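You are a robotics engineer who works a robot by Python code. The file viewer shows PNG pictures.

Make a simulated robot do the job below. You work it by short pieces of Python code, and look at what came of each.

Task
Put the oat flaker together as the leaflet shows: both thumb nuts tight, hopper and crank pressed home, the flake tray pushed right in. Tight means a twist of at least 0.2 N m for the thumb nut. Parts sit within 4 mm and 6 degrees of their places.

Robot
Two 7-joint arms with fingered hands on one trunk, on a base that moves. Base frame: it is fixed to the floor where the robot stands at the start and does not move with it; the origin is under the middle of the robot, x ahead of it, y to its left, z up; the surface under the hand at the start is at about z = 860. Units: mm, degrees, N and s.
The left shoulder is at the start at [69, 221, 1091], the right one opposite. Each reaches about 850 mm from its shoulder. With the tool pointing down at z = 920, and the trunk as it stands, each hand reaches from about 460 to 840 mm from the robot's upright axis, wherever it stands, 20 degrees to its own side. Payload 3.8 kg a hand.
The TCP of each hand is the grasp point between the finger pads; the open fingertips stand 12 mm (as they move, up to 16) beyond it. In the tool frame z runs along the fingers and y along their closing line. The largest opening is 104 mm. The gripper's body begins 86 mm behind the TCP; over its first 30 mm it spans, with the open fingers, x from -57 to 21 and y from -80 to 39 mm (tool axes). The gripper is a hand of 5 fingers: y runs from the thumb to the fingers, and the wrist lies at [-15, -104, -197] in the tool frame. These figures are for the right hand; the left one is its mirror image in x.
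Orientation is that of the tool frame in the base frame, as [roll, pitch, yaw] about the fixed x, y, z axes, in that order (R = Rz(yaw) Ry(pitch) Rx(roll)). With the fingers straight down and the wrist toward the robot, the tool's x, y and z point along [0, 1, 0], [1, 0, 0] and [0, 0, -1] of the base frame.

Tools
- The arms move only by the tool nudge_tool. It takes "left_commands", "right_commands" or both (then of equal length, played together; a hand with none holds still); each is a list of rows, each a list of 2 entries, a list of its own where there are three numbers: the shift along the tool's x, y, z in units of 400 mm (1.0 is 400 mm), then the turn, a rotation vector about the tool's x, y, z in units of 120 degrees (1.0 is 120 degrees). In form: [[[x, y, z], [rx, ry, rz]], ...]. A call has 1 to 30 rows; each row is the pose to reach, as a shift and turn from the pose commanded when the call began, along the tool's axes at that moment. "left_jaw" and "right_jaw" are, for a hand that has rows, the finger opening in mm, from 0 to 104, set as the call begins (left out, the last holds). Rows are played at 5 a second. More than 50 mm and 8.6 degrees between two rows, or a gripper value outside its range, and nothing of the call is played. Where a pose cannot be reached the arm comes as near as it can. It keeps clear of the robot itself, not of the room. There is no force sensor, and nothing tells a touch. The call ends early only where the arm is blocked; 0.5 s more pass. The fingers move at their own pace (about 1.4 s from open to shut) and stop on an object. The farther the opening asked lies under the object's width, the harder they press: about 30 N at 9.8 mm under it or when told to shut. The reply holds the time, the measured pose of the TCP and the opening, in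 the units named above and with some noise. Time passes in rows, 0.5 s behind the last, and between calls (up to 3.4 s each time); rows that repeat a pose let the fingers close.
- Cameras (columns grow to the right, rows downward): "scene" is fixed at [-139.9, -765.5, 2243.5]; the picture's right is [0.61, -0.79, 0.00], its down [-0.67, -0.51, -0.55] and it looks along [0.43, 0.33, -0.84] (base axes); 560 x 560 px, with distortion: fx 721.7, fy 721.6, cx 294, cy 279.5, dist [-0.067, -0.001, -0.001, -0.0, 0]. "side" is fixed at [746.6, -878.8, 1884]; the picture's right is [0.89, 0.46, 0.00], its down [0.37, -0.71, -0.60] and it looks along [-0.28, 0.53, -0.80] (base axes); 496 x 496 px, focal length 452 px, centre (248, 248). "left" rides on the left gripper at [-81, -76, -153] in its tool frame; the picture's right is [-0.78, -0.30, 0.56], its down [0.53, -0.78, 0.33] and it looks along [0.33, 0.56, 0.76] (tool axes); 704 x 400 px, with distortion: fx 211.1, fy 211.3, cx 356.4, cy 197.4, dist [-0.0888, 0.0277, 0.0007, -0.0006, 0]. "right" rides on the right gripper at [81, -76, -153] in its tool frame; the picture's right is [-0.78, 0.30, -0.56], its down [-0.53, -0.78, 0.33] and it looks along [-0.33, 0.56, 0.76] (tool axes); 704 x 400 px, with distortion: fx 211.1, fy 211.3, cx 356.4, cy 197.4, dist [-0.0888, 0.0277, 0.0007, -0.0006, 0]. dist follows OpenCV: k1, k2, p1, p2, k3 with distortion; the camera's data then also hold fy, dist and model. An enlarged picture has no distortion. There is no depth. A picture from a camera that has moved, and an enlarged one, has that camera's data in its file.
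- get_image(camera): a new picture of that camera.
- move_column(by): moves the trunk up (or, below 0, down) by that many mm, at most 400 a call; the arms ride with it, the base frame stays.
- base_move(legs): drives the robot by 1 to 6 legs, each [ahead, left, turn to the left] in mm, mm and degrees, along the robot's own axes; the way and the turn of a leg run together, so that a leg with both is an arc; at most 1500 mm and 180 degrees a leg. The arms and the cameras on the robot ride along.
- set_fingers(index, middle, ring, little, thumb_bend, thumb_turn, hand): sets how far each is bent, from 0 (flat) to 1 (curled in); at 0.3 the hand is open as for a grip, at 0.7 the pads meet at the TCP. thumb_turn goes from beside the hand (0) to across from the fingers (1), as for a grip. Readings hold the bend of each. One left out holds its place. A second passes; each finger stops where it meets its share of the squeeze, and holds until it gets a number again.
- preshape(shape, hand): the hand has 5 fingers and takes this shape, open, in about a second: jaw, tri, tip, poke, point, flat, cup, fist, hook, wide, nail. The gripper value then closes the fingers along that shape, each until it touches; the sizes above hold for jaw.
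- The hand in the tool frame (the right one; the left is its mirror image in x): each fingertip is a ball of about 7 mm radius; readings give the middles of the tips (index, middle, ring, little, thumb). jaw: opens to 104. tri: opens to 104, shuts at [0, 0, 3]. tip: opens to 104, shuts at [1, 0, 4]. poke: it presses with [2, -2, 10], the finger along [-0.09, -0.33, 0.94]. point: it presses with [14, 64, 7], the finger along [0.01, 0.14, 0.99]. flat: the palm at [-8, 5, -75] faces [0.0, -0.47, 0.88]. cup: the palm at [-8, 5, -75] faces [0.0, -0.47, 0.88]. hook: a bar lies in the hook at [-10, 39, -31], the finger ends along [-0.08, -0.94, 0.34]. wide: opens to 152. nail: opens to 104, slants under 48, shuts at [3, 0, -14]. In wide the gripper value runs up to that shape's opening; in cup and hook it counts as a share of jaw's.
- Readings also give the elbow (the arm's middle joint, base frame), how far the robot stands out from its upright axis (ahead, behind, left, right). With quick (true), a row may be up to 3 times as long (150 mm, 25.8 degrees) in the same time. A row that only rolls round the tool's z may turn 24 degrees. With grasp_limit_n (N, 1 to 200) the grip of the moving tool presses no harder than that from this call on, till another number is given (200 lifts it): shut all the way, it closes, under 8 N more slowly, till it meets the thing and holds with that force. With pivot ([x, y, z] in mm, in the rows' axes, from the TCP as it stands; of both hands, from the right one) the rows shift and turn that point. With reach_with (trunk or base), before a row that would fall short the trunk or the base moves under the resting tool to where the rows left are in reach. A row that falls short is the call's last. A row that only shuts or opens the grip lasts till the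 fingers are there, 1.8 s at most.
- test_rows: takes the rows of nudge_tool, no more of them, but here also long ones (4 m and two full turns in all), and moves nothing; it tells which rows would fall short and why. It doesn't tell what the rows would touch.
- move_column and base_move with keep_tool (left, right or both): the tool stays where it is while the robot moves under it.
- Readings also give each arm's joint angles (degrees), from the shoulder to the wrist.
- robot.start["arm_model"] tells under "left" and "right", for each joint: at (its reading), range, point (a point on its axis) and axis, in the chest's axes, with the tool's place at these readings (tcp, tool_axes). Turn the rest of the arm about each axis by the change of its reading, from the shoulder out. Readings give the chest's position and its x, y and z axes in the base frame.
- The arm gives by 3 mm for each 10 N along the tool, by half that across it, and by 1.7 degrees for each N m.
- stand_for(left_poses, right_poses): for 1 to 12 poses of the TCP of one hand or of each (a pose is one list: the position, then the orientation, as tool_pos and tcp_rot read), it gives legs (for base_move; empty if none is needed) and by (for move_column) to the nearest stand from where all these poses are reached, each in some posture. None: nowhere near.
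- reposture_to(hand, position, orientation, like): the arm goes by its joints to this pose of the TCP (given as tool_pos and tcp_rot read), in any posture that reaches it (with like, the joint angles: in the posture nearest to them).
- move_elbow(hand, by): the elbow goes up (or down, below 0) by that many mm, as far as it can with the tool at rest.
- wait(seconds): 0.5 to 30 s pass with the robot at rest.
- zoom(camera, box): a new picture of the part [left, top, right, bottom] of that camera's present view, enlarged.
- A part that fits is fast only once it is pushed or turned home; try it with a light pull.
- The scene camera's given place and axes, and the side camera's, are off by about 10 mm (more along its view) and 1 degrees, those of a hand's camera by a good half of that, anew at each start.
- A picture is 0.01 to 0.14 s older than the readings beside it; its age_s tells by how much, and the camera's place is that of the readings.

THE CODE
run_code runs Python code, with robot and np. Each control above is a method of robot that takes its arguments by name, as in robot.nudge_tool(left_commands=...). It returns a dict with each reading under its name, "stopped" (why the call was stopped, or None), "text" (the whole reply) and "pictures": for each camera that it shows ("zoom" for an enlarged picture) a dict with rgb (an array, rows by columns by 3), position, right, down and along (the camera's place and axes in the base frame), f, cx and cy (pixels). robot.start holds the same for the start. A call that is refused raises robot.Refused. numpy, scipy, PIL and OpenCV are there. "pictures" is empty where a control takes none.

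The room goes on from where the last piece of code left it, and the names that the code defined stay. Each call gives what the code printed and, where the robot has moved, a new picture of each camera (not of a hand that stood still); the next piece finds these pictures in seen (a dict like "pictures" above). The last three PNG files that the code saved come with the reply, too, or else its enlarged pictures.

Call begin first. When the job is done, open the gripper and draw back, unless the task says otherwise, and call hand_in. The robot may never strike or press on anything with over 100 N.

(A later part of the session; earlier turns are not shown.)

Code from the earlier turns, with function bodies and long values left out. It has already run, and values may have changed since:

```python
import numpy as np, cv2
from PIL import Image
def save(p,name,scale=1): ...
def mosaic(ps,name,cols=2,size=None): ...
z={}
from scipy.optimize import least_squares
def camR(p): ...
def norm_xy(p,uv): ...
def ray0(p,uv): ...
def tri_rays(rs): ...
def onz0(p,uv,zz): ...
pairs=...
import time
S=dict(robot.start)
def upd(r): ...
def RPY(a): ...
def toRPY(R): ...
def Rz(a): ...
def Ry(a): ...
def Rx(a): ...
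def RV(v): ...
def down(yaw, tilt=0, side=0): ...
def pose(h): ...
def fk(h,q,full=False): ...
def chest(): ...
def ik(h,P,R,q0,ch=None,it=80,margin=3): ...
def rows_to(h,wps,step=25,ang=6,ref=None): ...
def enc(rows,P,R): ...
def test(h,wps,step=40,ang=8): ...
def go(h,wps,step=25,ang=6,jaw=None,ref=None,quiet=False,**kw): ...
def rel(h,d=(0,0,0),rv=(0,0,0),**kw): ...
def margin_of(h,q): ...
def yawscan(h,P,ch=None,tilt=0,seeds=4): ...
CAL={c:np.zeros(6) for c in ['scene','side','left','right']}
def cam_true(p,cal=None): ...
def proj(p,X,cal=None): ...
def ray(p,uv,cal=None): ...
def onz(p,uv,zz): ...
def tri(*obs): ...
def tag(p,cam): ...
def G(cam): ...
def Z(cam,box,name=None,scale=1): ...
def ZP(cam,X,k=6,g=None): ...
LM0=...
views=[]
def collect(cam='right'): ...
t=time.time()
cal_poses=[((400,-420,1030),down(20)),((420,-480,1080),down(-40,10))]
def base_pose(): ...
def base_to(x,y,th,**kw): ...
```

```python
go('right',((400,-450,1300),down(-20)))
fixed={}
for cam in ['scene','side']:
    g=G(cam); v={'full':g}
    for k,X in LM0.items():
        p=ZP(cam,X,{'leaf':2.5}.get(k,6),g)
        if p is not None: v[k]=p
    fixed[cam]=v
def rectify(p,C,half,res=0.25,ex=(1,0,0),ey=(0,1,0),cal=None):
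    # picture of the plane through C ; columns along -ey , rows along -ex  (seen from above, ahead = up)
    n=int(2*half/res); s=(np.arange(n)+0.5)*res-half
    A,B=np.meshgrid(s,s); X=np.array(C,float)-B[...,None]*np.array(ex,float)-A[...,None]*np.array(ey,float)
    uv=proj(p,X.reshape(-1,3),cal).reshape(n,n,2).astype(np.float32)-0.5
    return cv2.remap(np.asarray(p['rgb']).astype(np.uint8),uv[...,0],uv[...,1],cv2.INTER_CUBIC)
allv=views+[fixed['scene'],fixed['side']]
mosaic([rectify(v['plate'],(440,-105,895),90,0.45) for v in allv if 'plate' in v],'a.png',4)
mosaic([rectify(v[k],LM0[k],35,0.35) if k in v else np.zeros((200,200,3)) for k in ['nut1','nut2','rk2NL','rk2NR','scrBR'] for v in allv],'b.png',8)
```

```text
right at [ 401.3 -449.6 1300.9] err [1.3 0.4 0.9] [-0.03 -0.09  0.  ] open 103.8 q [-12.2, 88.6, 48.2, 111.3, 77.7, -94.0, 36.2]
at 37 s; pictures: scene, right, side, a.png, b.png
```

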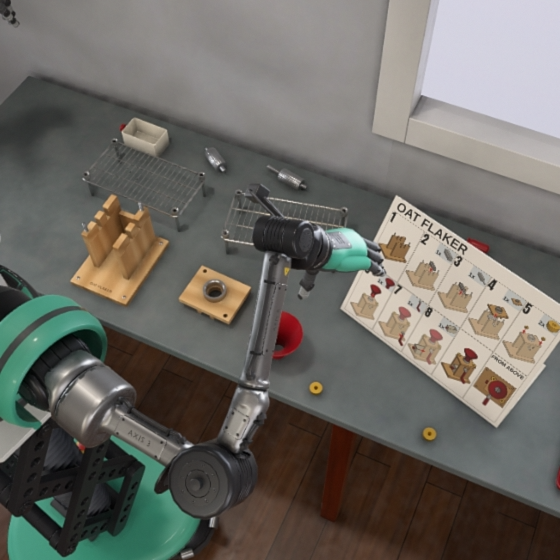

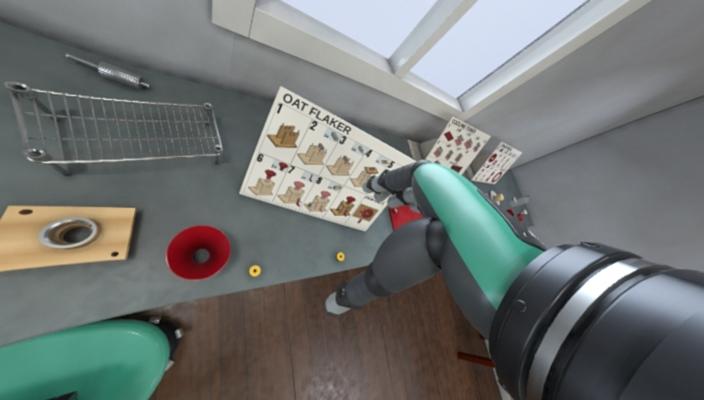

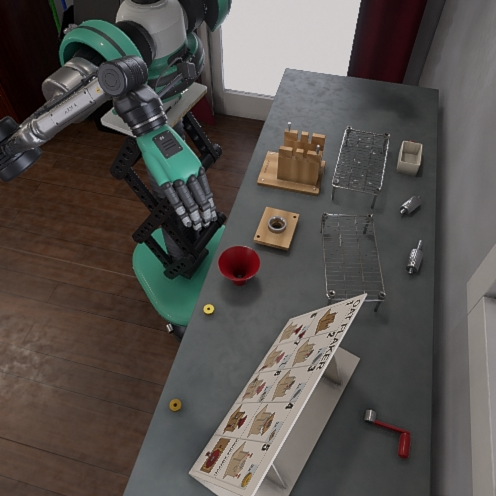

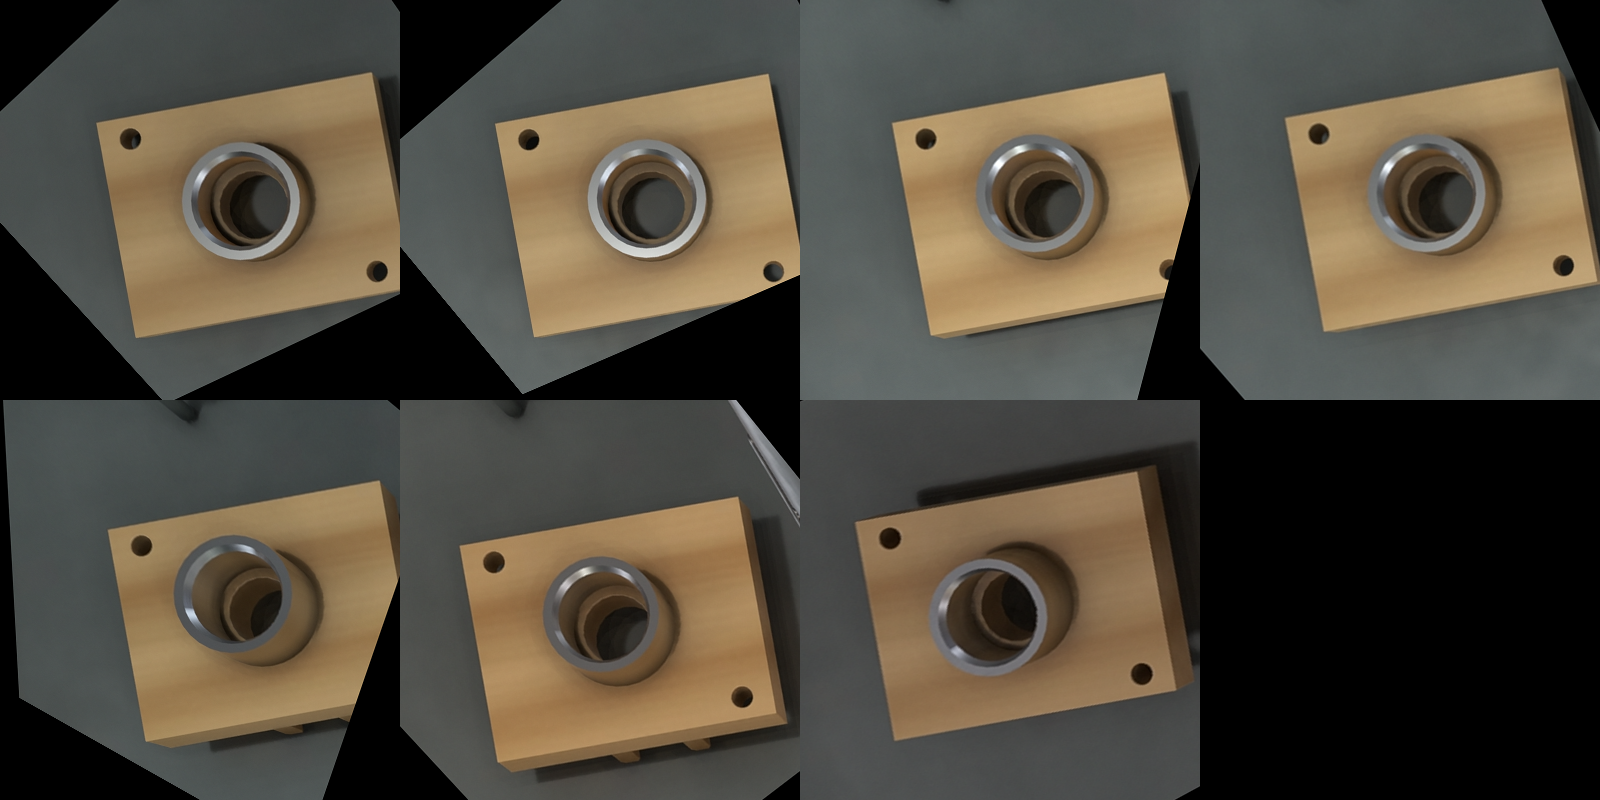

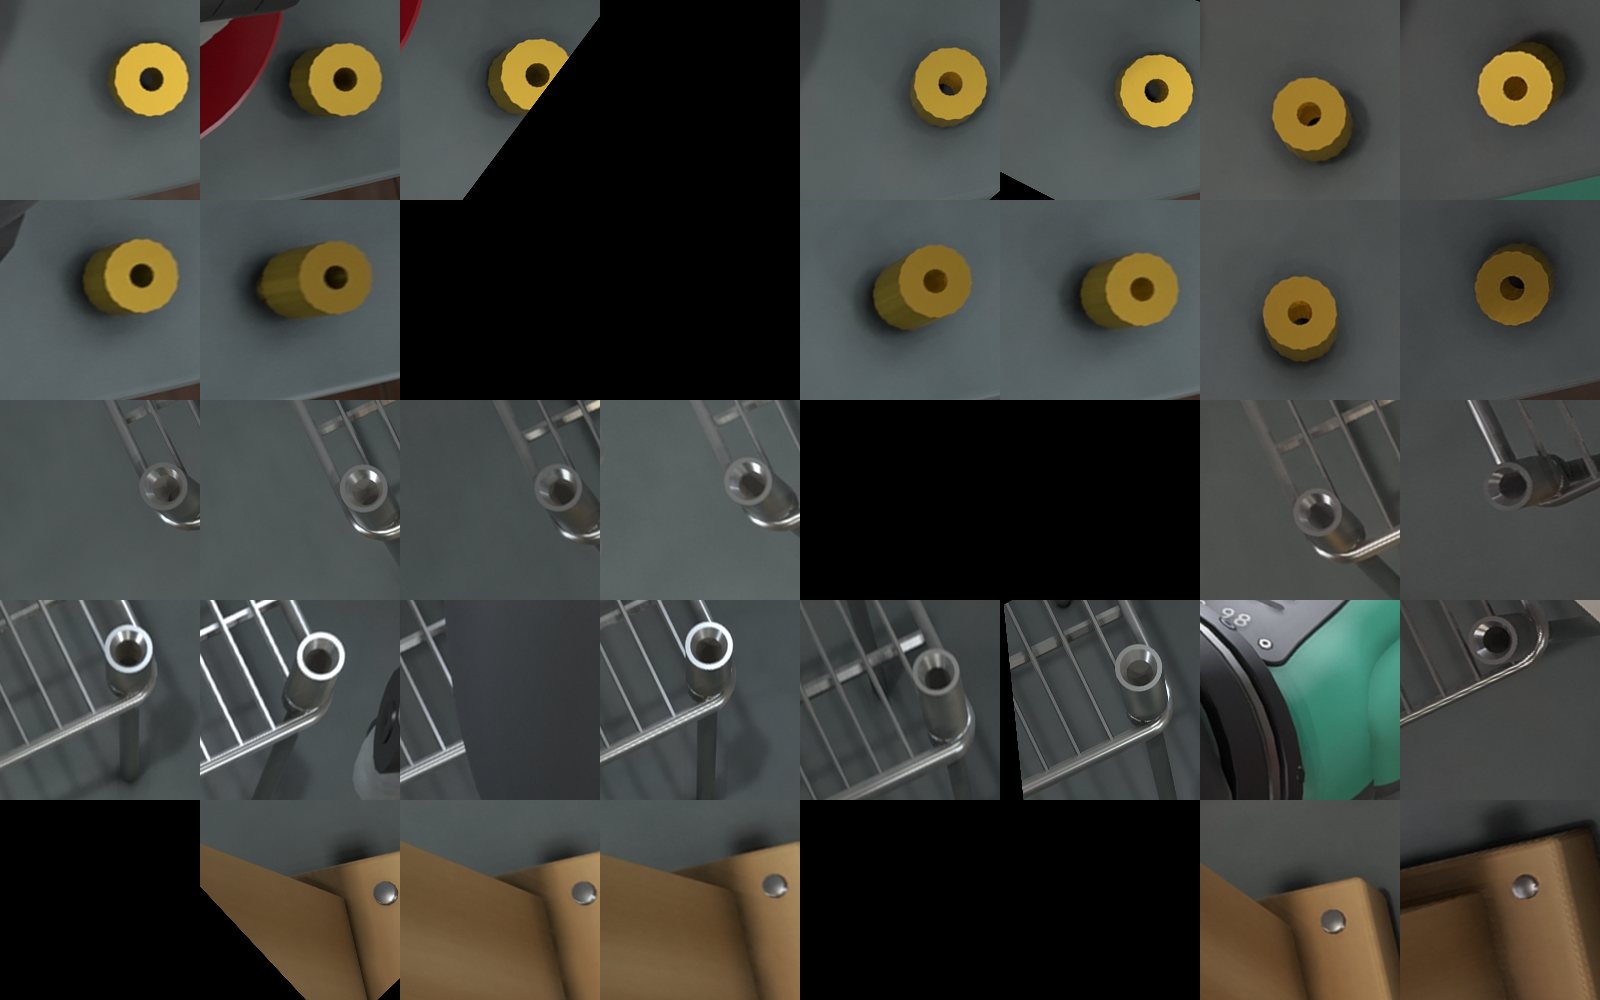

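```python
from scipy.ndimage import map_coordinates, gaussian_filter
from scipy.optimize import minimize
def unrect(C,half,res,xy,ex=(1,0,0),ey=(0,1,0)):
    n=int(2*half/res); x,y=xy[0]%n,xy[1]%n
    return np.array(C,float)-(y*res-half)*np.array(ex,float)-(x*res-half)*np.array(ey,float)
def samp(p,X,sig=0.8):
    key='_g%g'%sig
    if key not in p: p[key]=np.stack([gaussian_filter(np.asarray(p['rgb'],float)[...,c],sig) for c in range(3)],-1)
    uv=proj(p,X.reshape(-1,3))-0.5
    return np.stack([map_coordinates(p[key][...,c],[uv[:,1],uv[:,0]],order=1,mode='nearest') for c in range(3)],-1).reshape(X.shape[:-1]+(3,))
def circfit(p,C,r,search=1.0,ex=(1,0,0),ey=(0,1,0),freer=True,arc=(0,360),d=0.3):
    C=np.array(C,float); ex=np.array(ex,float); ey=np.array(ey,float)
    a=np.radians(np.linspace(arc[0],arc[1],72,endpoint=False)); U=np.cos(a)[:,None]*ex+np.sin(a)[:,None]*ey
    def sc(v):
        c=C+v[0]*ex+v[1]*ey; rr=r+(v[2] if freer else 0)
        g=np.linalg.norm(samp(p,c+U*(rr+d))-samp(p,c+U*(rr-d)),axis=1); return -np.sqrt(g+1).mean()
    gr=np.linspace(-search,search,5 if search<=1 else 11)
    v0=min(([i,j,0] for i in gr for j in gr),key=sc)
    o=minimize(sc,v0,method='Nelder-Mead',options=dict(xatol=.01,fatol=1e-4,initial_simplex=np.array(v0)+np.vstack([np.zeros(3),0.25*np.eye(3)])))
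    return C+o.x[0]*ex+o.x[1]*ey, r+(o.x[2] if freer else 0), -o.fun
OBS=[]  # (name, picture, uv)
pa={0:dict(holeA=(130.5,138.5),holeB=(377,271),pFL=(96.5,123),pFR=(372,72),pNL=(136,338),collar=(240.5,201)),
1:dict(holeA=(529,139),holeB=(773.5,271),pFL=(495.5,124),pFR=(768.5,74),pNL=(534.5,337),collar=(647,199)),
2:dict(holeA=(926,138.5),pFL=(892,123),pFR=(1164.5,73),pNL=(931,335),collar=(1034,193)),
3:dict(holeA=(1319,133.5),holeB=(1563.5,265.5),pFL=(1285,118),pFR=(1558,68),pNL=(1324,331),collar=(1426,193)),
4:dict(holeA=(141.5,545.5),pFL=(108,529.5),pFR=(380,481),pNL=(146,741),collar=(233,593.5)),
6:dict(holeA=(494,562),holeB=(742,696.5),pFL=(460,546),pFR=(738,497),pNL=(498,762),collar=(601,615)),
7:dict(holeA=(890,538),holeB=(1141.5,674),pFL=(855,522),pFR=(1137,472),pNL=(895,741),collar=(988,617))}
RAD=dict(holeA=4.75,holeB=4.75,collar=26.2,nut1=4.2,nut2=4.2,rk2NL=8.2,rk2NR=8.2,rk1NR=8.2)
def addobs(k,p,X):
    if k in RAD:
        X2,r_,s=circfit(p,X,RAD[k],0.6); print(k,np.round(X2-X,2)[:2],round(r_,2),end=' | '); X=X2
    OBS.append((k,p,proj(p,X)))
for i,dd in pa.items():
    for k,xy in dd.items(): addobs(k,allv[i]['plate'],unrect((440,-105,895),90,0.45,xy))
pb={'nut1':{0:(151.5,79),1:(345,79.5),2:(537.5,75),4:(950.5,83.5),5:(1156.5,90.5),6:(1309,113.5),7:(1515,88.5)},
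'nut2':{0:(142,275.5),1:(336,277),4:(935.5,281),5:(1142,289),6:(1300,313),7:(1512,288)},
'rk2NL':{0:(163.5,486),1:(364,488),2:(558,487.5),3:(748,481),6:(1317,511),7:(1507,486)},
'rk2NR':{0:(128.5,648.5),1:(321,655),3:(709,645.5),4:(936,671),5:(1138,668),7:(1494,638)},
'scrBR':{1:(385.5,893),2:(584,893),3:(775,886),6:(1333,922),7:(1525,886.5)}}
for k,dd in pb.items():
    for i,xy in dd.items(): addobs(k,allv[i][k],unrect(LM0[k],35,0.35,xy))
for k,(a,ua,b,ub) in pairs.items():
    if k in('studFL','studBR','scrFR','rollA_end','rollB_end','tray1','tray2'):
        OBS.append((k,z[a],np.array(ua,float))); OBS.append((k,z[b],np.array(ub,float)))
LM={}
def bundle(cams=('right','scene','side'),verbose=True):
    names=sorted(set(o[0] for o in OBS)); names=[n for n in names if sum(o[0]==n for o in OBS)>1]
    ob=[o for o in OBS if o[0] in names]
    X0=np.array([tri(*[(p,uv) for k,p,uv in ob if k==n])[0] for n in names])
    loc=[np.r_[norm_xy(p,uv)[0],1] for k,p,uv in ob]; loc=np.array([l/np.linalg.norm(l) for l in loc])
    Rs=np.array([camR(p) for k,p,uv in ob]); Ps=np.array([p['position'] for k,p,uv in ob],float)
    ci=np.array([cams.index(p['cam']) for k,p,uv in ob]); ni=np.array([names.index(k) for k,p,uv in ob])
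    def res(v,split=False):
        c=v[:6*len(cams)].reshape(-1,6); X=v[6*len(cams):].reshape(-1,3)
        dR=np.array([RV(x[3:]) for x in c])
        o=Ps+np.einsum('nij,nj->ni',Rs,c[ci,:3]); d=np.einsum('nij,njk,nk->ni',Rs,dR[ci],loc)
        w=X[ni]-o; e=w-d*(w*d).sum(1)[:,None]
        if split: return e
        return np.r_[e.ravel()/0.4,(c/np.array([10,10,15,1,1,1])).ravel()]
    o=least_squares(res,np.r_[np.concatenate([CAL[c] for c in cams]),X0.ravel()],loss='soft_l1')
    for i,c in enumerate(cams): CAL[c]=o.x[6*i:6*i+6]; print(c,CAL[c])
    e=res(o.x,True); X=o.x[6*len(cams):].reshape(-1,3)
    for i,n in enumerate(names):
        LM[n]=X[i]
        if verbose: print(n,X[i],np.linalg.norm(e[ni==i],axis=1))
    print('rms',np.sqrt((e**2).sum(1).mean()))
print(); bundle()
```

```text
holeA [-0.27  0.01] 4.75 | holeB [-0.22 -0.02] 4.72 | collar [-0.01 -0.23] 26.47 | holeA [-0.35  0.08] 4.71 | holeB [-0.23 -0.08] 4.67 | collar [0.18 0.03] 26.59 | holeA [-0.26  0.07] 4.64 | collar [-0.05 -0.46] 26.49 | holeA [-0.29 -0.  ] 4.6 | holeB [-0.11 -0.  ] 4.65 | collar [ 0.02 -0.27] 26.46 | holeA [-0.21 -0.03] 4.66 | collar [-0.22  0.07] 26.54 | holeA [-0.17 -0.  ] 4.8 | holeB [-0.3  -0.12] 4.77 | collar [0.36 0.04] 26.04 | holeA [-0.2  -0.05] 4.81 | holeB [-0.   -0.19] 4.81 | collar [-0.25 -0.01] 26.48 | nut1 [-0.11  0.01] 4.16 | nut1 [-0.   -0.09] 4.14 | nut1 [-0.06 -0.03] 4.19 | nut1 [-0.07 -0.02] 4.18 | nut1 [-0.12 -0.05] 4.18 | nut1 [-0.18 -0.03] 4.21 | nut1 [ 0.04 -0.11] 4.21 | nut2 [-0.1   0.12] 4.12 | nut2 [-0.18  0.05] 4.12 | nut2 [-0.09  0.01] 4.19 | nut2 [-0.1  -0.09] 4.14 | nut2 [0.01 0.  ] 4.24 | nut2 [-0.13 -0.06] 4.27 | rk2NL [-0.12  0.  ] 8.4 | rk2NL [-0.18  0.09] 8.35 | rk2NL [-0.04 -0.11] 8.29 | rk2NL [-0.09 -0.08] 8.33 | rk2NL [-0.47 -0.23] 8.42 | rk2NL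 [-0.2  -0.34] 8.49 | rk2NR [-0.11 -0.04] 8.42 | rk2NR [-0.39  0.02] 8.36 | rk2NR [-0.09 -0.05] 8.34 | rk2NR [-0.34 -0.03] 8.17 | rk2NR [ 0.09 -0.23] 8.27 | rk2NR [-0.87  0.48] 8.58 | 
right [-3.73 -2.34 -4.87 -0.21  0.21  0.2 ]
scene [  0.56   3.45 -12.12   0.11   0.53  -0.15]
side [ 2.89  5.12 -2.2  -0.28 -0.32  0.32]
collar [ 437.84 -121.41  902.95] [0.32 0.76 0.74 0.24 0.1  0.09 0.05]
holeA [468.57 -64.91 886.59] [0.41 0.58 0.88 0.28 0.14 0.12 0.08]
holeB [ 406.98 -178.09  887.34] [0.39 0.66 0.13 0.22 0.13]
nut1 [ 394.97 -433.43  871.23] [0.42 0.8  0.5  0.2  0.23 0.08 0.12]
nut2 [ 452.39 -676.14  871.25] [0.76 1.01 0.24 0.6  0.14 0.06]
pFL [476.06 -49.44 886.77] [0.42 0.66 0.93 0.29 0.15 0.09 0.02]
pFR [ 498.41 -175.99  886.86] [0.47 0.92 0.73 0.31 0.41 0.15 0.18]
pNL [377.21 -67.17 887.26] [0.37 0.57 0.67 0.41 0.13 0.07 0.08]
rk2NL [553.78 -58.03 937.22] [0.4  0.74 0.88 0.2  0.09 0.3 ]
rk2NR [ 662.14 -287.27  937.92] [0.6  0.59 0.48 0.74 0.27 0.1 ]
rollA_end [737.31 107.55 869.79] [0.36 0.36]
rollB_end [819.6  -92.56 871.9 ] [0.08 0.08]
scrBR [472.3   77.86 871.01] [0.34 0.93 0.35 0.11 0.06]
scrFR [310.44  40.83 872.51] [0.04 0.04]
studBR [ 457.77   96.94 1023.54] [0.01 0.01]
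studFL [ 341.79  153.13 1023.49] [0.35 0.35]
tray1 [714.07 392.05 906.04] [0.3  0.31]
tray2 [654.7  380.41 906.98] [1.04 1.13]
rms 0.47040550367401
at 37 s; pictures: none, as the robot has not moved
```

```python
def jaw(h,w,n=1,**kw):
    return upd(robot.nudge_tool(**{h+'_commands':[[[0,0,0],[0,0,0]]]*n,h+'_jaw':w},**kw))
def tips(h): return np.array(S[h+'_fingertips'])
def showhand(h='right'): print(S[h+'_shape'],S[h+'_opening'],S[h+'_bend'],S[h+'_fingertips'])
ims=[]
for shp in ['tri','tip','nail','jaw']:
    upd(robot.preshape(shape=shp,hand='right')); showhand()
    for w in [60,30,10]:
        jaw('right',w); showhand()
        if w==30:
            P,R=pose('right'); ims+= [ZP('side',P-R[:,2]*50,3.5),ZP('scene',P-R[:,2]*50,3.5)]
mosaic(ims,'a.png',4)
```

```text
tri 102.0 [0.31, 0.3, 0.93, 0.92, 0.3, 0.97] [[8.1, 58.3, 3.2], [-8.3, 59.6, 3.7], [-25.3, -8.2, -52.0], [-36.6, -8.7, -55.3], [0.1, -59.0, 1.7]]
tri 58.4 [0.47, 0.47, 0.95, 0.96, 0.48, 1.0] [[8.9, 36.4, 4.7], [-9.1, 36.9, 4.3], [-24.9, -7.1, -56.0], [-36.1, -8.3, -62.4], [0.0, -36.7, 2.6]]
tri 27.5 [0.59, 0.59, 0.95, 0.96, 0.59, 1.0] [[8.5, 21.6, 4.0], [-9.2, 20.9, 4.3], [-25.2, -6.3, -55.1], [-36.1, -8.3, -62.4], [-0.2, -21.3, 3.3]]
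tri 10.3 [0.68, 0.68, 0.95, 0.96, 0.67, 1.0] [[7.9, 11.3, 3.1], [-8.9, 10.8, 2.8], [-24.9, -6.1, -55.8], [-37.0, -7.5, -61.2], [-0.5, -9.6, 2.5]]
tip 103.4 [0.3, 0.93, 0.95, 0.96, 0.3, 0.98] [[1.2, 57.8, 2.4], [-9.9, -3.1, -46.9], [-24.7, -7.1, -54.4], [-37.0, -7.5, -61.2], [-0.7, -57.4, 2.3]]
tip 61.0 [0.47, 0.93, 0.95, 0.96, 0.46, 1.0] [[-0.2, 36.7, 3.9], [-9.3, -4.2, -46.3], [-24.7, -7.1, -54.4], [-36.5, -8.0, -62.4], [1.0, -38.2, 3.5]]
tip 27.9 [0.63, 0.94, 0.96, 0.97, 0.6, 1.0] [[1.6, 16.9, 3.2], [-9.1, -3.7, -48.4], [-24.7, -6.8, -55.7], [-36.5, -8.0, -62.4], [0.4, -17.9, 1.9]]
tip 10.5 [0.66, 0.92, 0.95, 0.96, 0.66, 1.0] [[0.7, 11.2, 3.4], [-8.5, -3.9, -46.1], [-25.5, -6.6, -55.3], [-36.5, -8.0, -62.4], [0.0, -13.7, 2.6]]
nail 92.4 [0.32, 0.93, 0.95, 0.96, 0.33, 0.96] [[-0.4, 57.6, 1.6], [-9.6, -3.6, -47.7], [-25.5, -6.6, -55.3], [-36.5, -8.0, -62.4], [0.1, -58.3, 1.7]]
nail 60.7 [0.51, 0.93, 0.95, 0.96, 0.38, 1.0] [[0.1, 37.1, -5.1], [-9.6, -3.6, -47.7], [-25.5, -6.6, -55.3], [-36.5, -8.0, -62.4], [-0.7, -38.0, -4.9]]
nail 30.0 [0.7, 0.93, 0.95, 0.96, 0.5, 1.0] [[2.0, 22.0, -13.7], [-9.6, -3.6, -47.7], [-25.5, -6.6, -55.3], [-36.2, -8.5, -61.2], [2.2, -23.0, -15.2]]
nail 10.2 [0.74, 0.93, 0.95, 0.96, 0.5, 1.0] [[3.2, 12.1, -14.7], [-9.6, -3.6, -47.7], [-25.5, -7.2, -56.1], [-36.4, -8.6, -61.6], [1.3, -13.2, -14.6]]
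jaw 95.9 [0.31, 0.32, 0.35, 0.41, 0.34, 0.97] [[6.1, 56.7, 3.0], [-10.6, 55.7, 3.9], [-28.2, 52.7, 1.9], [-43.2, 46.7, -13.7], [0.7, -58.0, 1.4]]
jaw 60.3 [0.47, 0.47, 0.47, 0.47, 0.47, 1.0] [[5.8, 37.5, 3.8], [-11.1, 37.0, 4.3], [-26.6, 37.6, -0.1], [-41.2, 40.1, -11.5], [0.6, -35.8, 2.3]]
jaw 30.7 [0.59, 0.58, 0.58, 0.58, 0.58, 1.0] [[6.3, 20.8, 4.0], [-11.9, 22.0, 3.8], [-27.1, 22.3, 0.4], [-42.7, 24.8, -12.8], [0.3, -21.8, 2.5]]
jaw 10.1 [0.69, 0.68, 0.66, 0.66, 0.66, 1.0] [[6.4, 9.7, 2.9], [-11.6, 10.5, 2.9], [-26.5, 12.9, 0.0], [-43.0, 15.5, -12.5], [-0.5, -8.4, 1.7]]
at 58 s; pictures: scene, right, side
```

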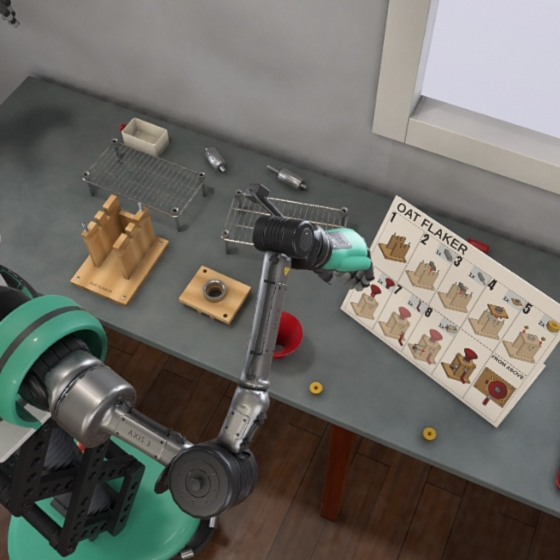

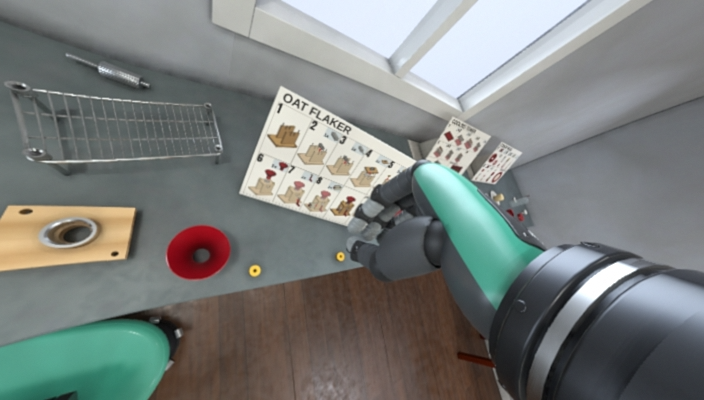

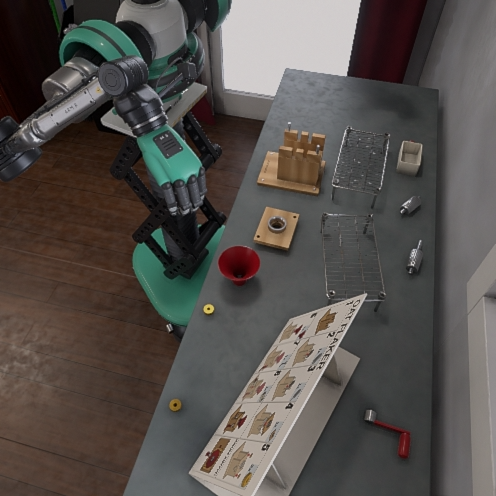

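View /workdir/runs/start0/a.png

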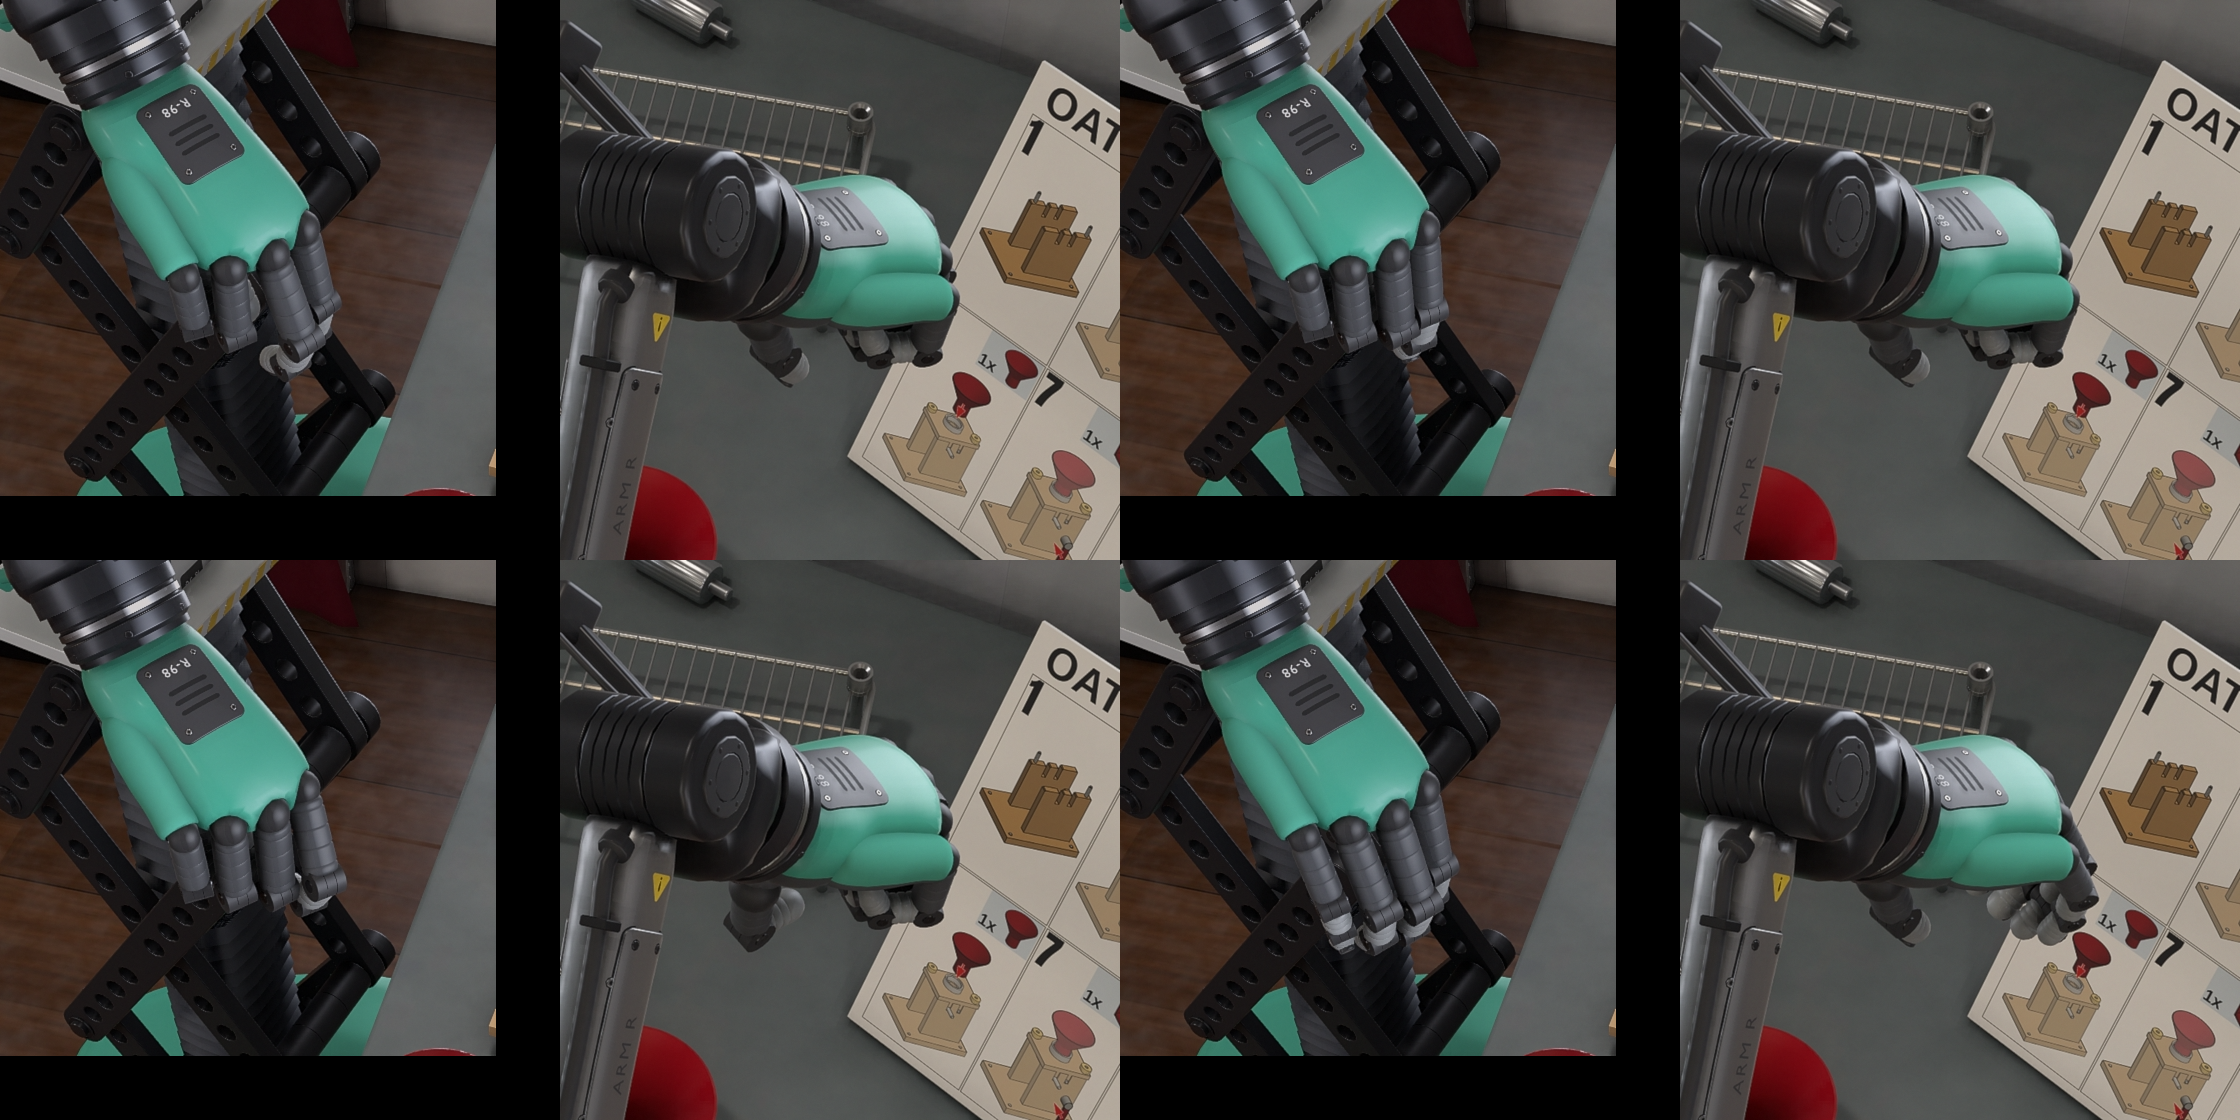

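```python
def mosaic(ps,name,cols=2,maxw=1600):
    ims=[np.asarray(p['rgb'] if isinstance(p,dict) else p).astype(np.uint8) for p in ps if p is not None]
    h=max(i.shape[0] for i in ims); w=max(i.shape[1] for i in ims)
    rows=(len(ims)+cols-1)//cols
    M=np.zeros((rows*h,cols*w,3),np.uint8)
    for k,i in enumerate(ims):
        M[(k//cols)*h:(k//cols)*h+i.shape[0],(k%cols)*w:(k%cols)*w+i.shape[1]]=i
    s=min(1,maxw/max(M.shape[:2]))
    if s<1: M=cv2.resize(M,None,fx=s,fy=s,interpolation=cv2.INTER_AREA); print('mosaic scale',s)
    Image.fromarray(M).save(name)
si=G('side'); sc=G('scene')
for n,uv in dict(door1=(222,97),door2=(272,104),bin1=(70,118),bin2=(125,112),cab=(40,135)).items(): print(n,onz(si,uv,0))
for uv in [(438,90),(432,490),(285,70),(124,494)]: print(uv,onz(si,uv,857))
print('leg',onz(sc,(330,520),0))
print(tri((sc,(396,196)),(si,(366,294))))
```

```text
door1 [-680.67 1433.75    0.  ]
door2 [-336.92 1519.54    0.  ]
bin1 [-1468.8    771.29    -0.  ]
bin2 [-1180.45   990.61     0.  ]
cab [-1524.21   547.68     0.  ]
(438, 90) [684.76 792.6  857.  ]
(432, 490) [1002.19 -577.01  857.  ]
(285, 70) [107.72 651.27 857.  ]
(124, 494) [ 454.24 -871.08  857.  ]
leg [ 403.15 -519.11    0.  ]
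(array([ 739.4 , -372.78, 1119.63]), [0.7033750061835881, 0.7033750061836282])
at 58 s; pictures: none, as the robot has not moved
```

```python
upd(robot.preshape(shape='tri',hand='right'))
go('right',((480,-280,1230),down(0)),jaw=30)
base_to(-120,200,12.9)
print(S['right_joint angles'],S['left_joint angles'])
TH=12.9
print(test('right',[((400,20,1120),down(40))]))
print(test('left',[((330,330,1120),down(-30))]))
```

```text
right at [ 480.6 -278.7 1229.9] err [ 0.6  1.3 -0.1] [-0.  -0.1 -0.1] open 28.7 q [-32.9, 112.9, 47.2, 114.2, 86.3, -64.1, 45.3]
base [-122.2  202.3   12.9] [540.0, 380.0, 568.0, 559.0] R [411.5, 37.6, 1230.0] L [205.4, 707.0, 1329.5]
[-32.9, 112.8, 47.2, 114.2, 86.2, -64.1, 45.3] [10.4, 105.6, 17.0, 102.3, 101.2, -75.7, 16.9]
every row is in reach
right fingertips at the last pose, as now bent (base frame): [[411.0, 41.0, 1116.0], [421.0, 26.0, 1116.0], [410.0, -4.0, 1175.0], [417.0, -13.0, 1182.0], [382.0, 5.0, 1117.0]]
every row is in reach
left fingertips at the last pose, as now bent (base frame): [[377.0, 295.0, 1118.0], [386.0, 310.0, 1117.0], [395.0, 324.0, 1121.0], [400.0, 339.0, 1140.0], [278.0, 360.0, 1119.0]]
at 65 s; pictures: scene, right, left, side
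```

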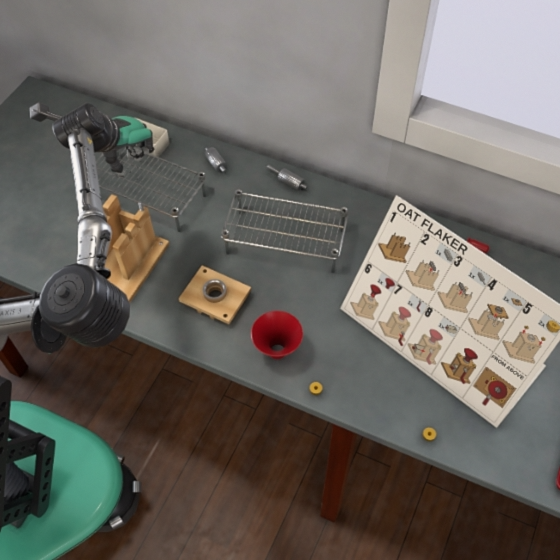

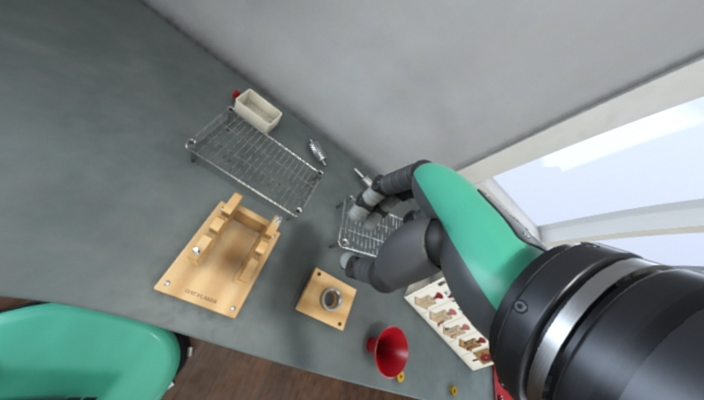

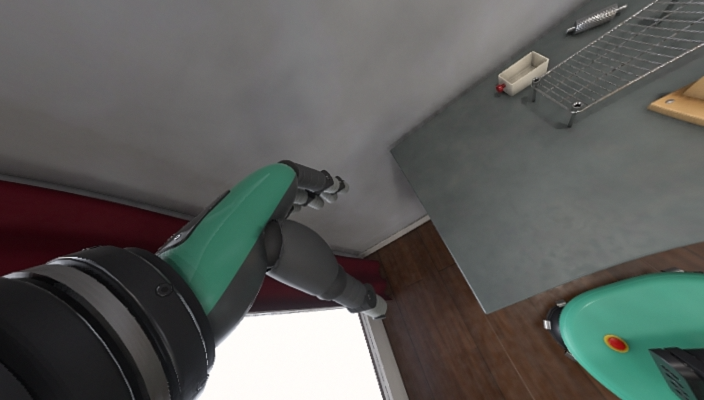

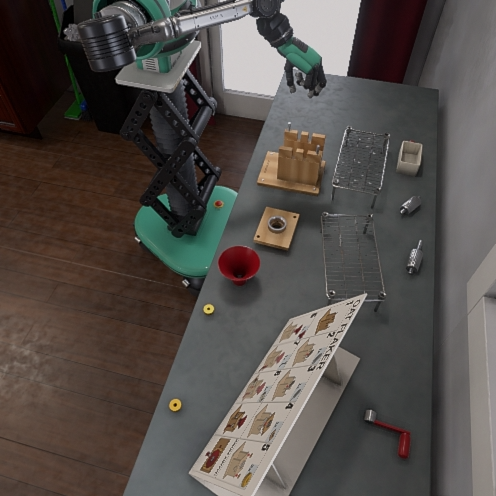

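```python
FC=np.array([399.8,125.0,997.0]); 
U=Rz(TH)[:,0]; V=Rz(TH)[:,1]; W=np.array([0,0,1.])
def F(u,v,w=0): return FC+u*U+v*V+w*W
LM0={'plate':(438,-121,890),'studFL':LM['studFL'],'studBR':LM['studBR'],'scrFR':LM['scrFR'],'scrBR':LM['scrBR'],'scrFL':LM['scrFR']+V*120,'scrBL':LM['scrBR']+V*120,'rk2NL':LM['rk2NL'],'rk1NR':(538,82,937),'rk1FL':(603,345,937),'stand':F(0,0,-15)}
def collect(cam='right'):
    upd(robot.wait(seconds=1))
    g=G(cam); v={'full':g}
    for k,X in LM0.items():
        p=ZP(cam,X,{'leaf':2.5,'plate':4,'hop':4,'stand':2.2}.get(k,6),g)
        if p is not None: v[k]=p
    views.append(v); print(len(views)-1,list(v))
views=allv
for w in [((430,40,1120),down(25)),((400,-40,1060),down(60)),((520,30,1090),down(30,-10))]:
    go('right',w); collect()
go('right',((450,-200,1200),down(13)))
for w in [((400,260,1130),down(-10)),((340,320,1060),down(-45)),((450,150,1160),down(10))]:
    go('left',w); collect('left')
mosaic([v['stand'] for v in views[8:]],'a.png')
```

```text
right at [ 429.7   39.1 1119.1] err [-0.3 -0.9 -0.9] [-0.  0.  0.] open 28.9 q [-44.4, 112.5, 40.5, 111.9, 81.8, -45.0, 34.1]
8 ['full', 'plate', 'studFL', 'studBR', 'scrFR', 'scrBR', 'scrFL', 'scrBL', 'rk2NL', 'rk1NR', 'rk1FL', 'stand']
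right at [ 401.5  -41.1 1060.2] err [ 1.5 -1.1  0.2] [-0.14 -0.04 -0.  ] open 28.9 q [-50.8, 98.6, 40.5, 101.7, 116.7, -46.9, -41.1]
9 ['full', 'plate', 'studFL', 'studBR', 'scrFR', 'scrBR', 'scrFL', 'scrBL', 'rk2NL', 'rk1NR', 'rk1FL', 'stand']
right at [ 518.4   32.7 1089.6] err [-1.6  2.7 -0.4] [-0.01  0.22  0.  ] open 28.9 q [-57.9, 135.5, 39.4, 77.0, 118.9, -43.3, 0.5]
10 ['full', 'plate', 'studFL', 'studBR', 'scrFR', 'scrBR', 'scrFL', 'scrBL', 'rk2NL', 'rk1NR', 'rk1FL', 'stand']
right at [ 450.1 -200.1 1199.7] err [ 0.1 -0.1 -0.3] [-0.05  0.19  0.1 ] open 28.9 q [-7.9, 90.2, 23.7, 91.2, 89.8, -67.8, 1.2]
time_s: 79.6
left_tool_pos: [368.9, 332.3, 1163.2]
left_tcp_rot: [179.9, 0.0, 83.4]
left_opening: 103.7
left_shape: jaw
left_bend: [0.3, 0.3, 0.3, 0.3, 0.3, 0.97]
left_fingertips: [[-6.5, 58.6, 3.4], [11.1, 59.5, 3.9], [27.7, 59.8, -0.8], [43.1, 57.1, -18.6], [0.6, -58.5, 2.2]]
left_joint angles: [-66.1, 146.9, 73.3, 104.4, 76.3, -59.0, 58.7]
left_elbow: [52.7, 609.1, 1396.9]
left hand out of reach, approached as far as the arm can: row 19 (row 19: joint 1, 2 at its end (1 is at the shoulder); short by 14.0 mm and 0.0 degrees)
right_tool_pos: [449.8, -200.3, 1199.9]
right_tcp_rot: [-179.8, 0.0
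left at [ 368.9  332.3 1163.2] err [-31.1  72.3  33.2] [-0.01 -0.1   3.4 ] open 103.7 q [-66.1, 146.9, 73.3, 104.4, 76.3, -59.0, 58.7]
11 ['full', 'plate', 'studFL', 'studBR', 'scrFR', 'scrBR', 'scrFL', 'scrBL', 'rk2NL', 'rk1NR', 'rk1FL', 'stand']
left at [ 343.4  321.4 1067.8] err [3.4 1.4 7.8] [-0.13 -0.29  2.7 ] open 103.7 q [-67.6, 146.3, 57.3, 103.5, 95.3, -30.0, 12.5]
12 ['full', 'plate', 'studFL', 'studBR', 'scrFR', 'scrBR', 'scrFL', 'scrBL', 'rk2NL', 'rk1NR', 'rk1FL', 'stand']
time_s: 83.9
left_tool_pos: [343.4, 321.5, 1068.2]
left_tcp_rot: [179.8, 0.0, 48.3]
left_opening: 103.7
left_shape: jaw
left_bend: [0.3, 0.3, 0.3, 0.3, 0.3, 0.97]
left_fingertips: [[-6.5, 58.6, 3.4], [11.1, 59.5, 3.9], [27.7, 59.8, -0.8], [43.1, 57.1, -18.6], [0.6, -58.5, 2.2]]
left_joint angles: [-67.3, 146.4, 57.1, 103.7, 94.8, -30.0, 13.7]
left_elbow: [52.9, 610.5, 1388.7]
left hand out of reach, approached as far as the arm can: row 1 (row 1: joint 1, 2 at its end (1 is at the shoulder); short by 24.0 mm and 5.0 degrees)
right_tool_pos: [450.1, -200.3, 1199.6]
right_tcp_rot: [-179.8, 0.0, 
left at [ 343.4  321.5 1068.2] err [-106.6  171.5  -91.8] [ -0.06  -0.2  -51.7 ] open 103.7 q [-67.3, 146.4, 57.1, 103.7, 94.8, -30.0, 13.7]
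13 ['full', 'plate', 'studFL', 'studBR', 'scrFR', 'scrBR', 'scrFL', 'scrBL', 'rk2NL', 'rk1NR', 'rk1FL', 'stand']
at 85 s; pictures: scene, right, left, side, a.png
```

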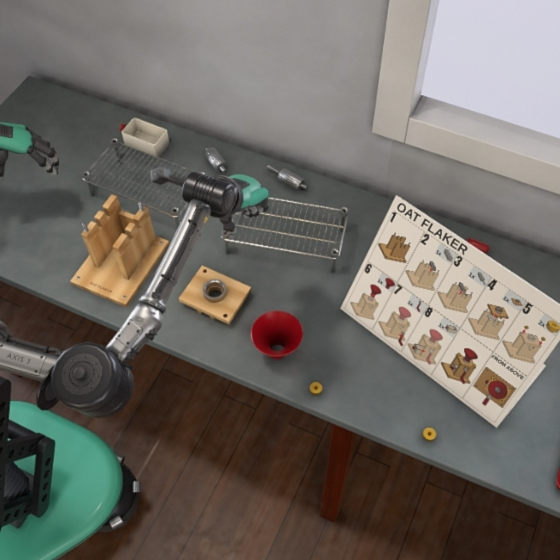

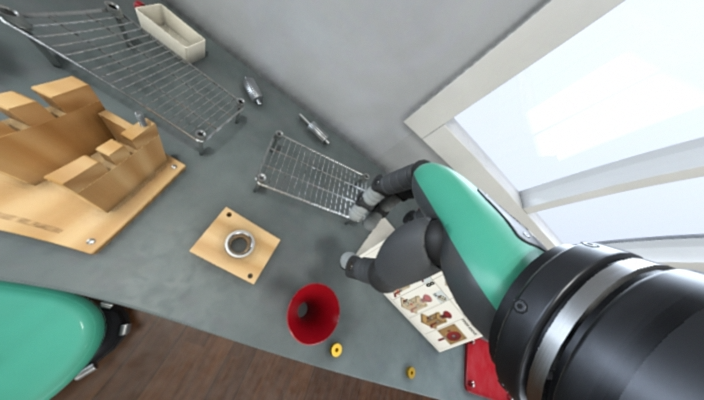

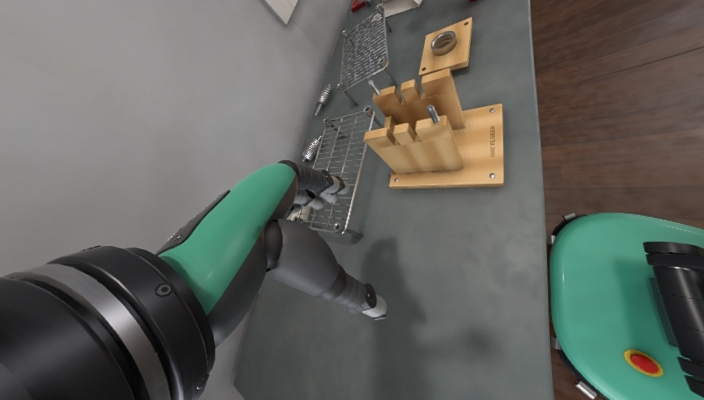

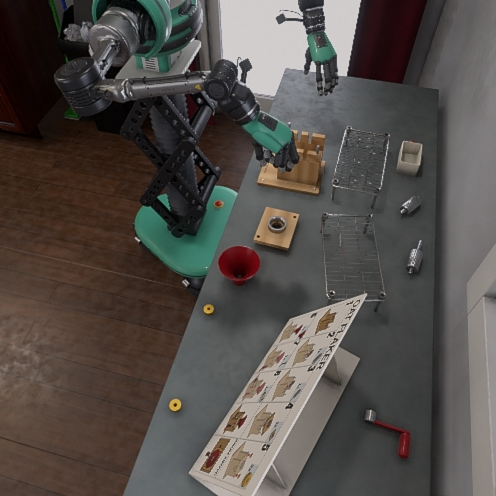

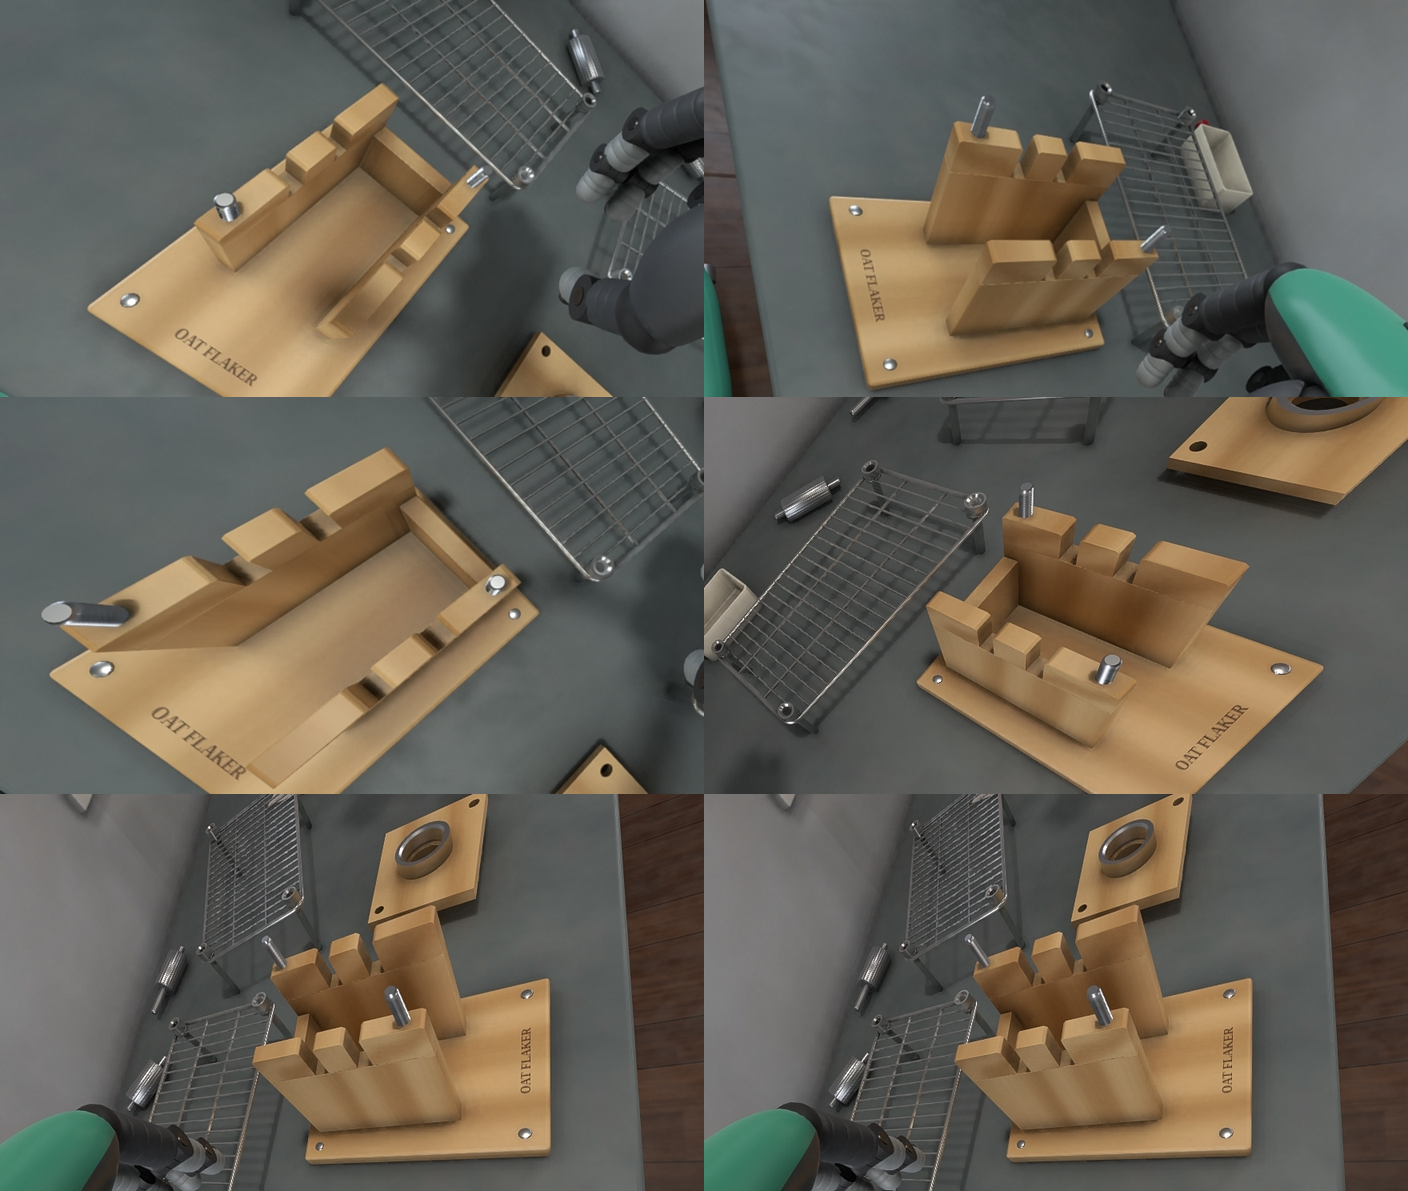

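```python
LM0.update(holeA=LM['holeA'],holeB=LM['holeB'])
ks=['holeA','holeB','studFL','studBR','scrFR','scrBR','scrFL','scrBL','rk2NL','rk1NR']
vi=[8,9,10,11,12,6,7]
def pic(v,k): return v.get(k if not k.startswith('hole') else 'plate')
mosaic([rectify(pic(views[i],k),LM0[k],16,0.2) if pic(views[i],k) is not None else np.zeros((160,160,3)) for i in vi for k in ks],'a.png',10)
```

```text
at 85 s; pictures: a.png
```

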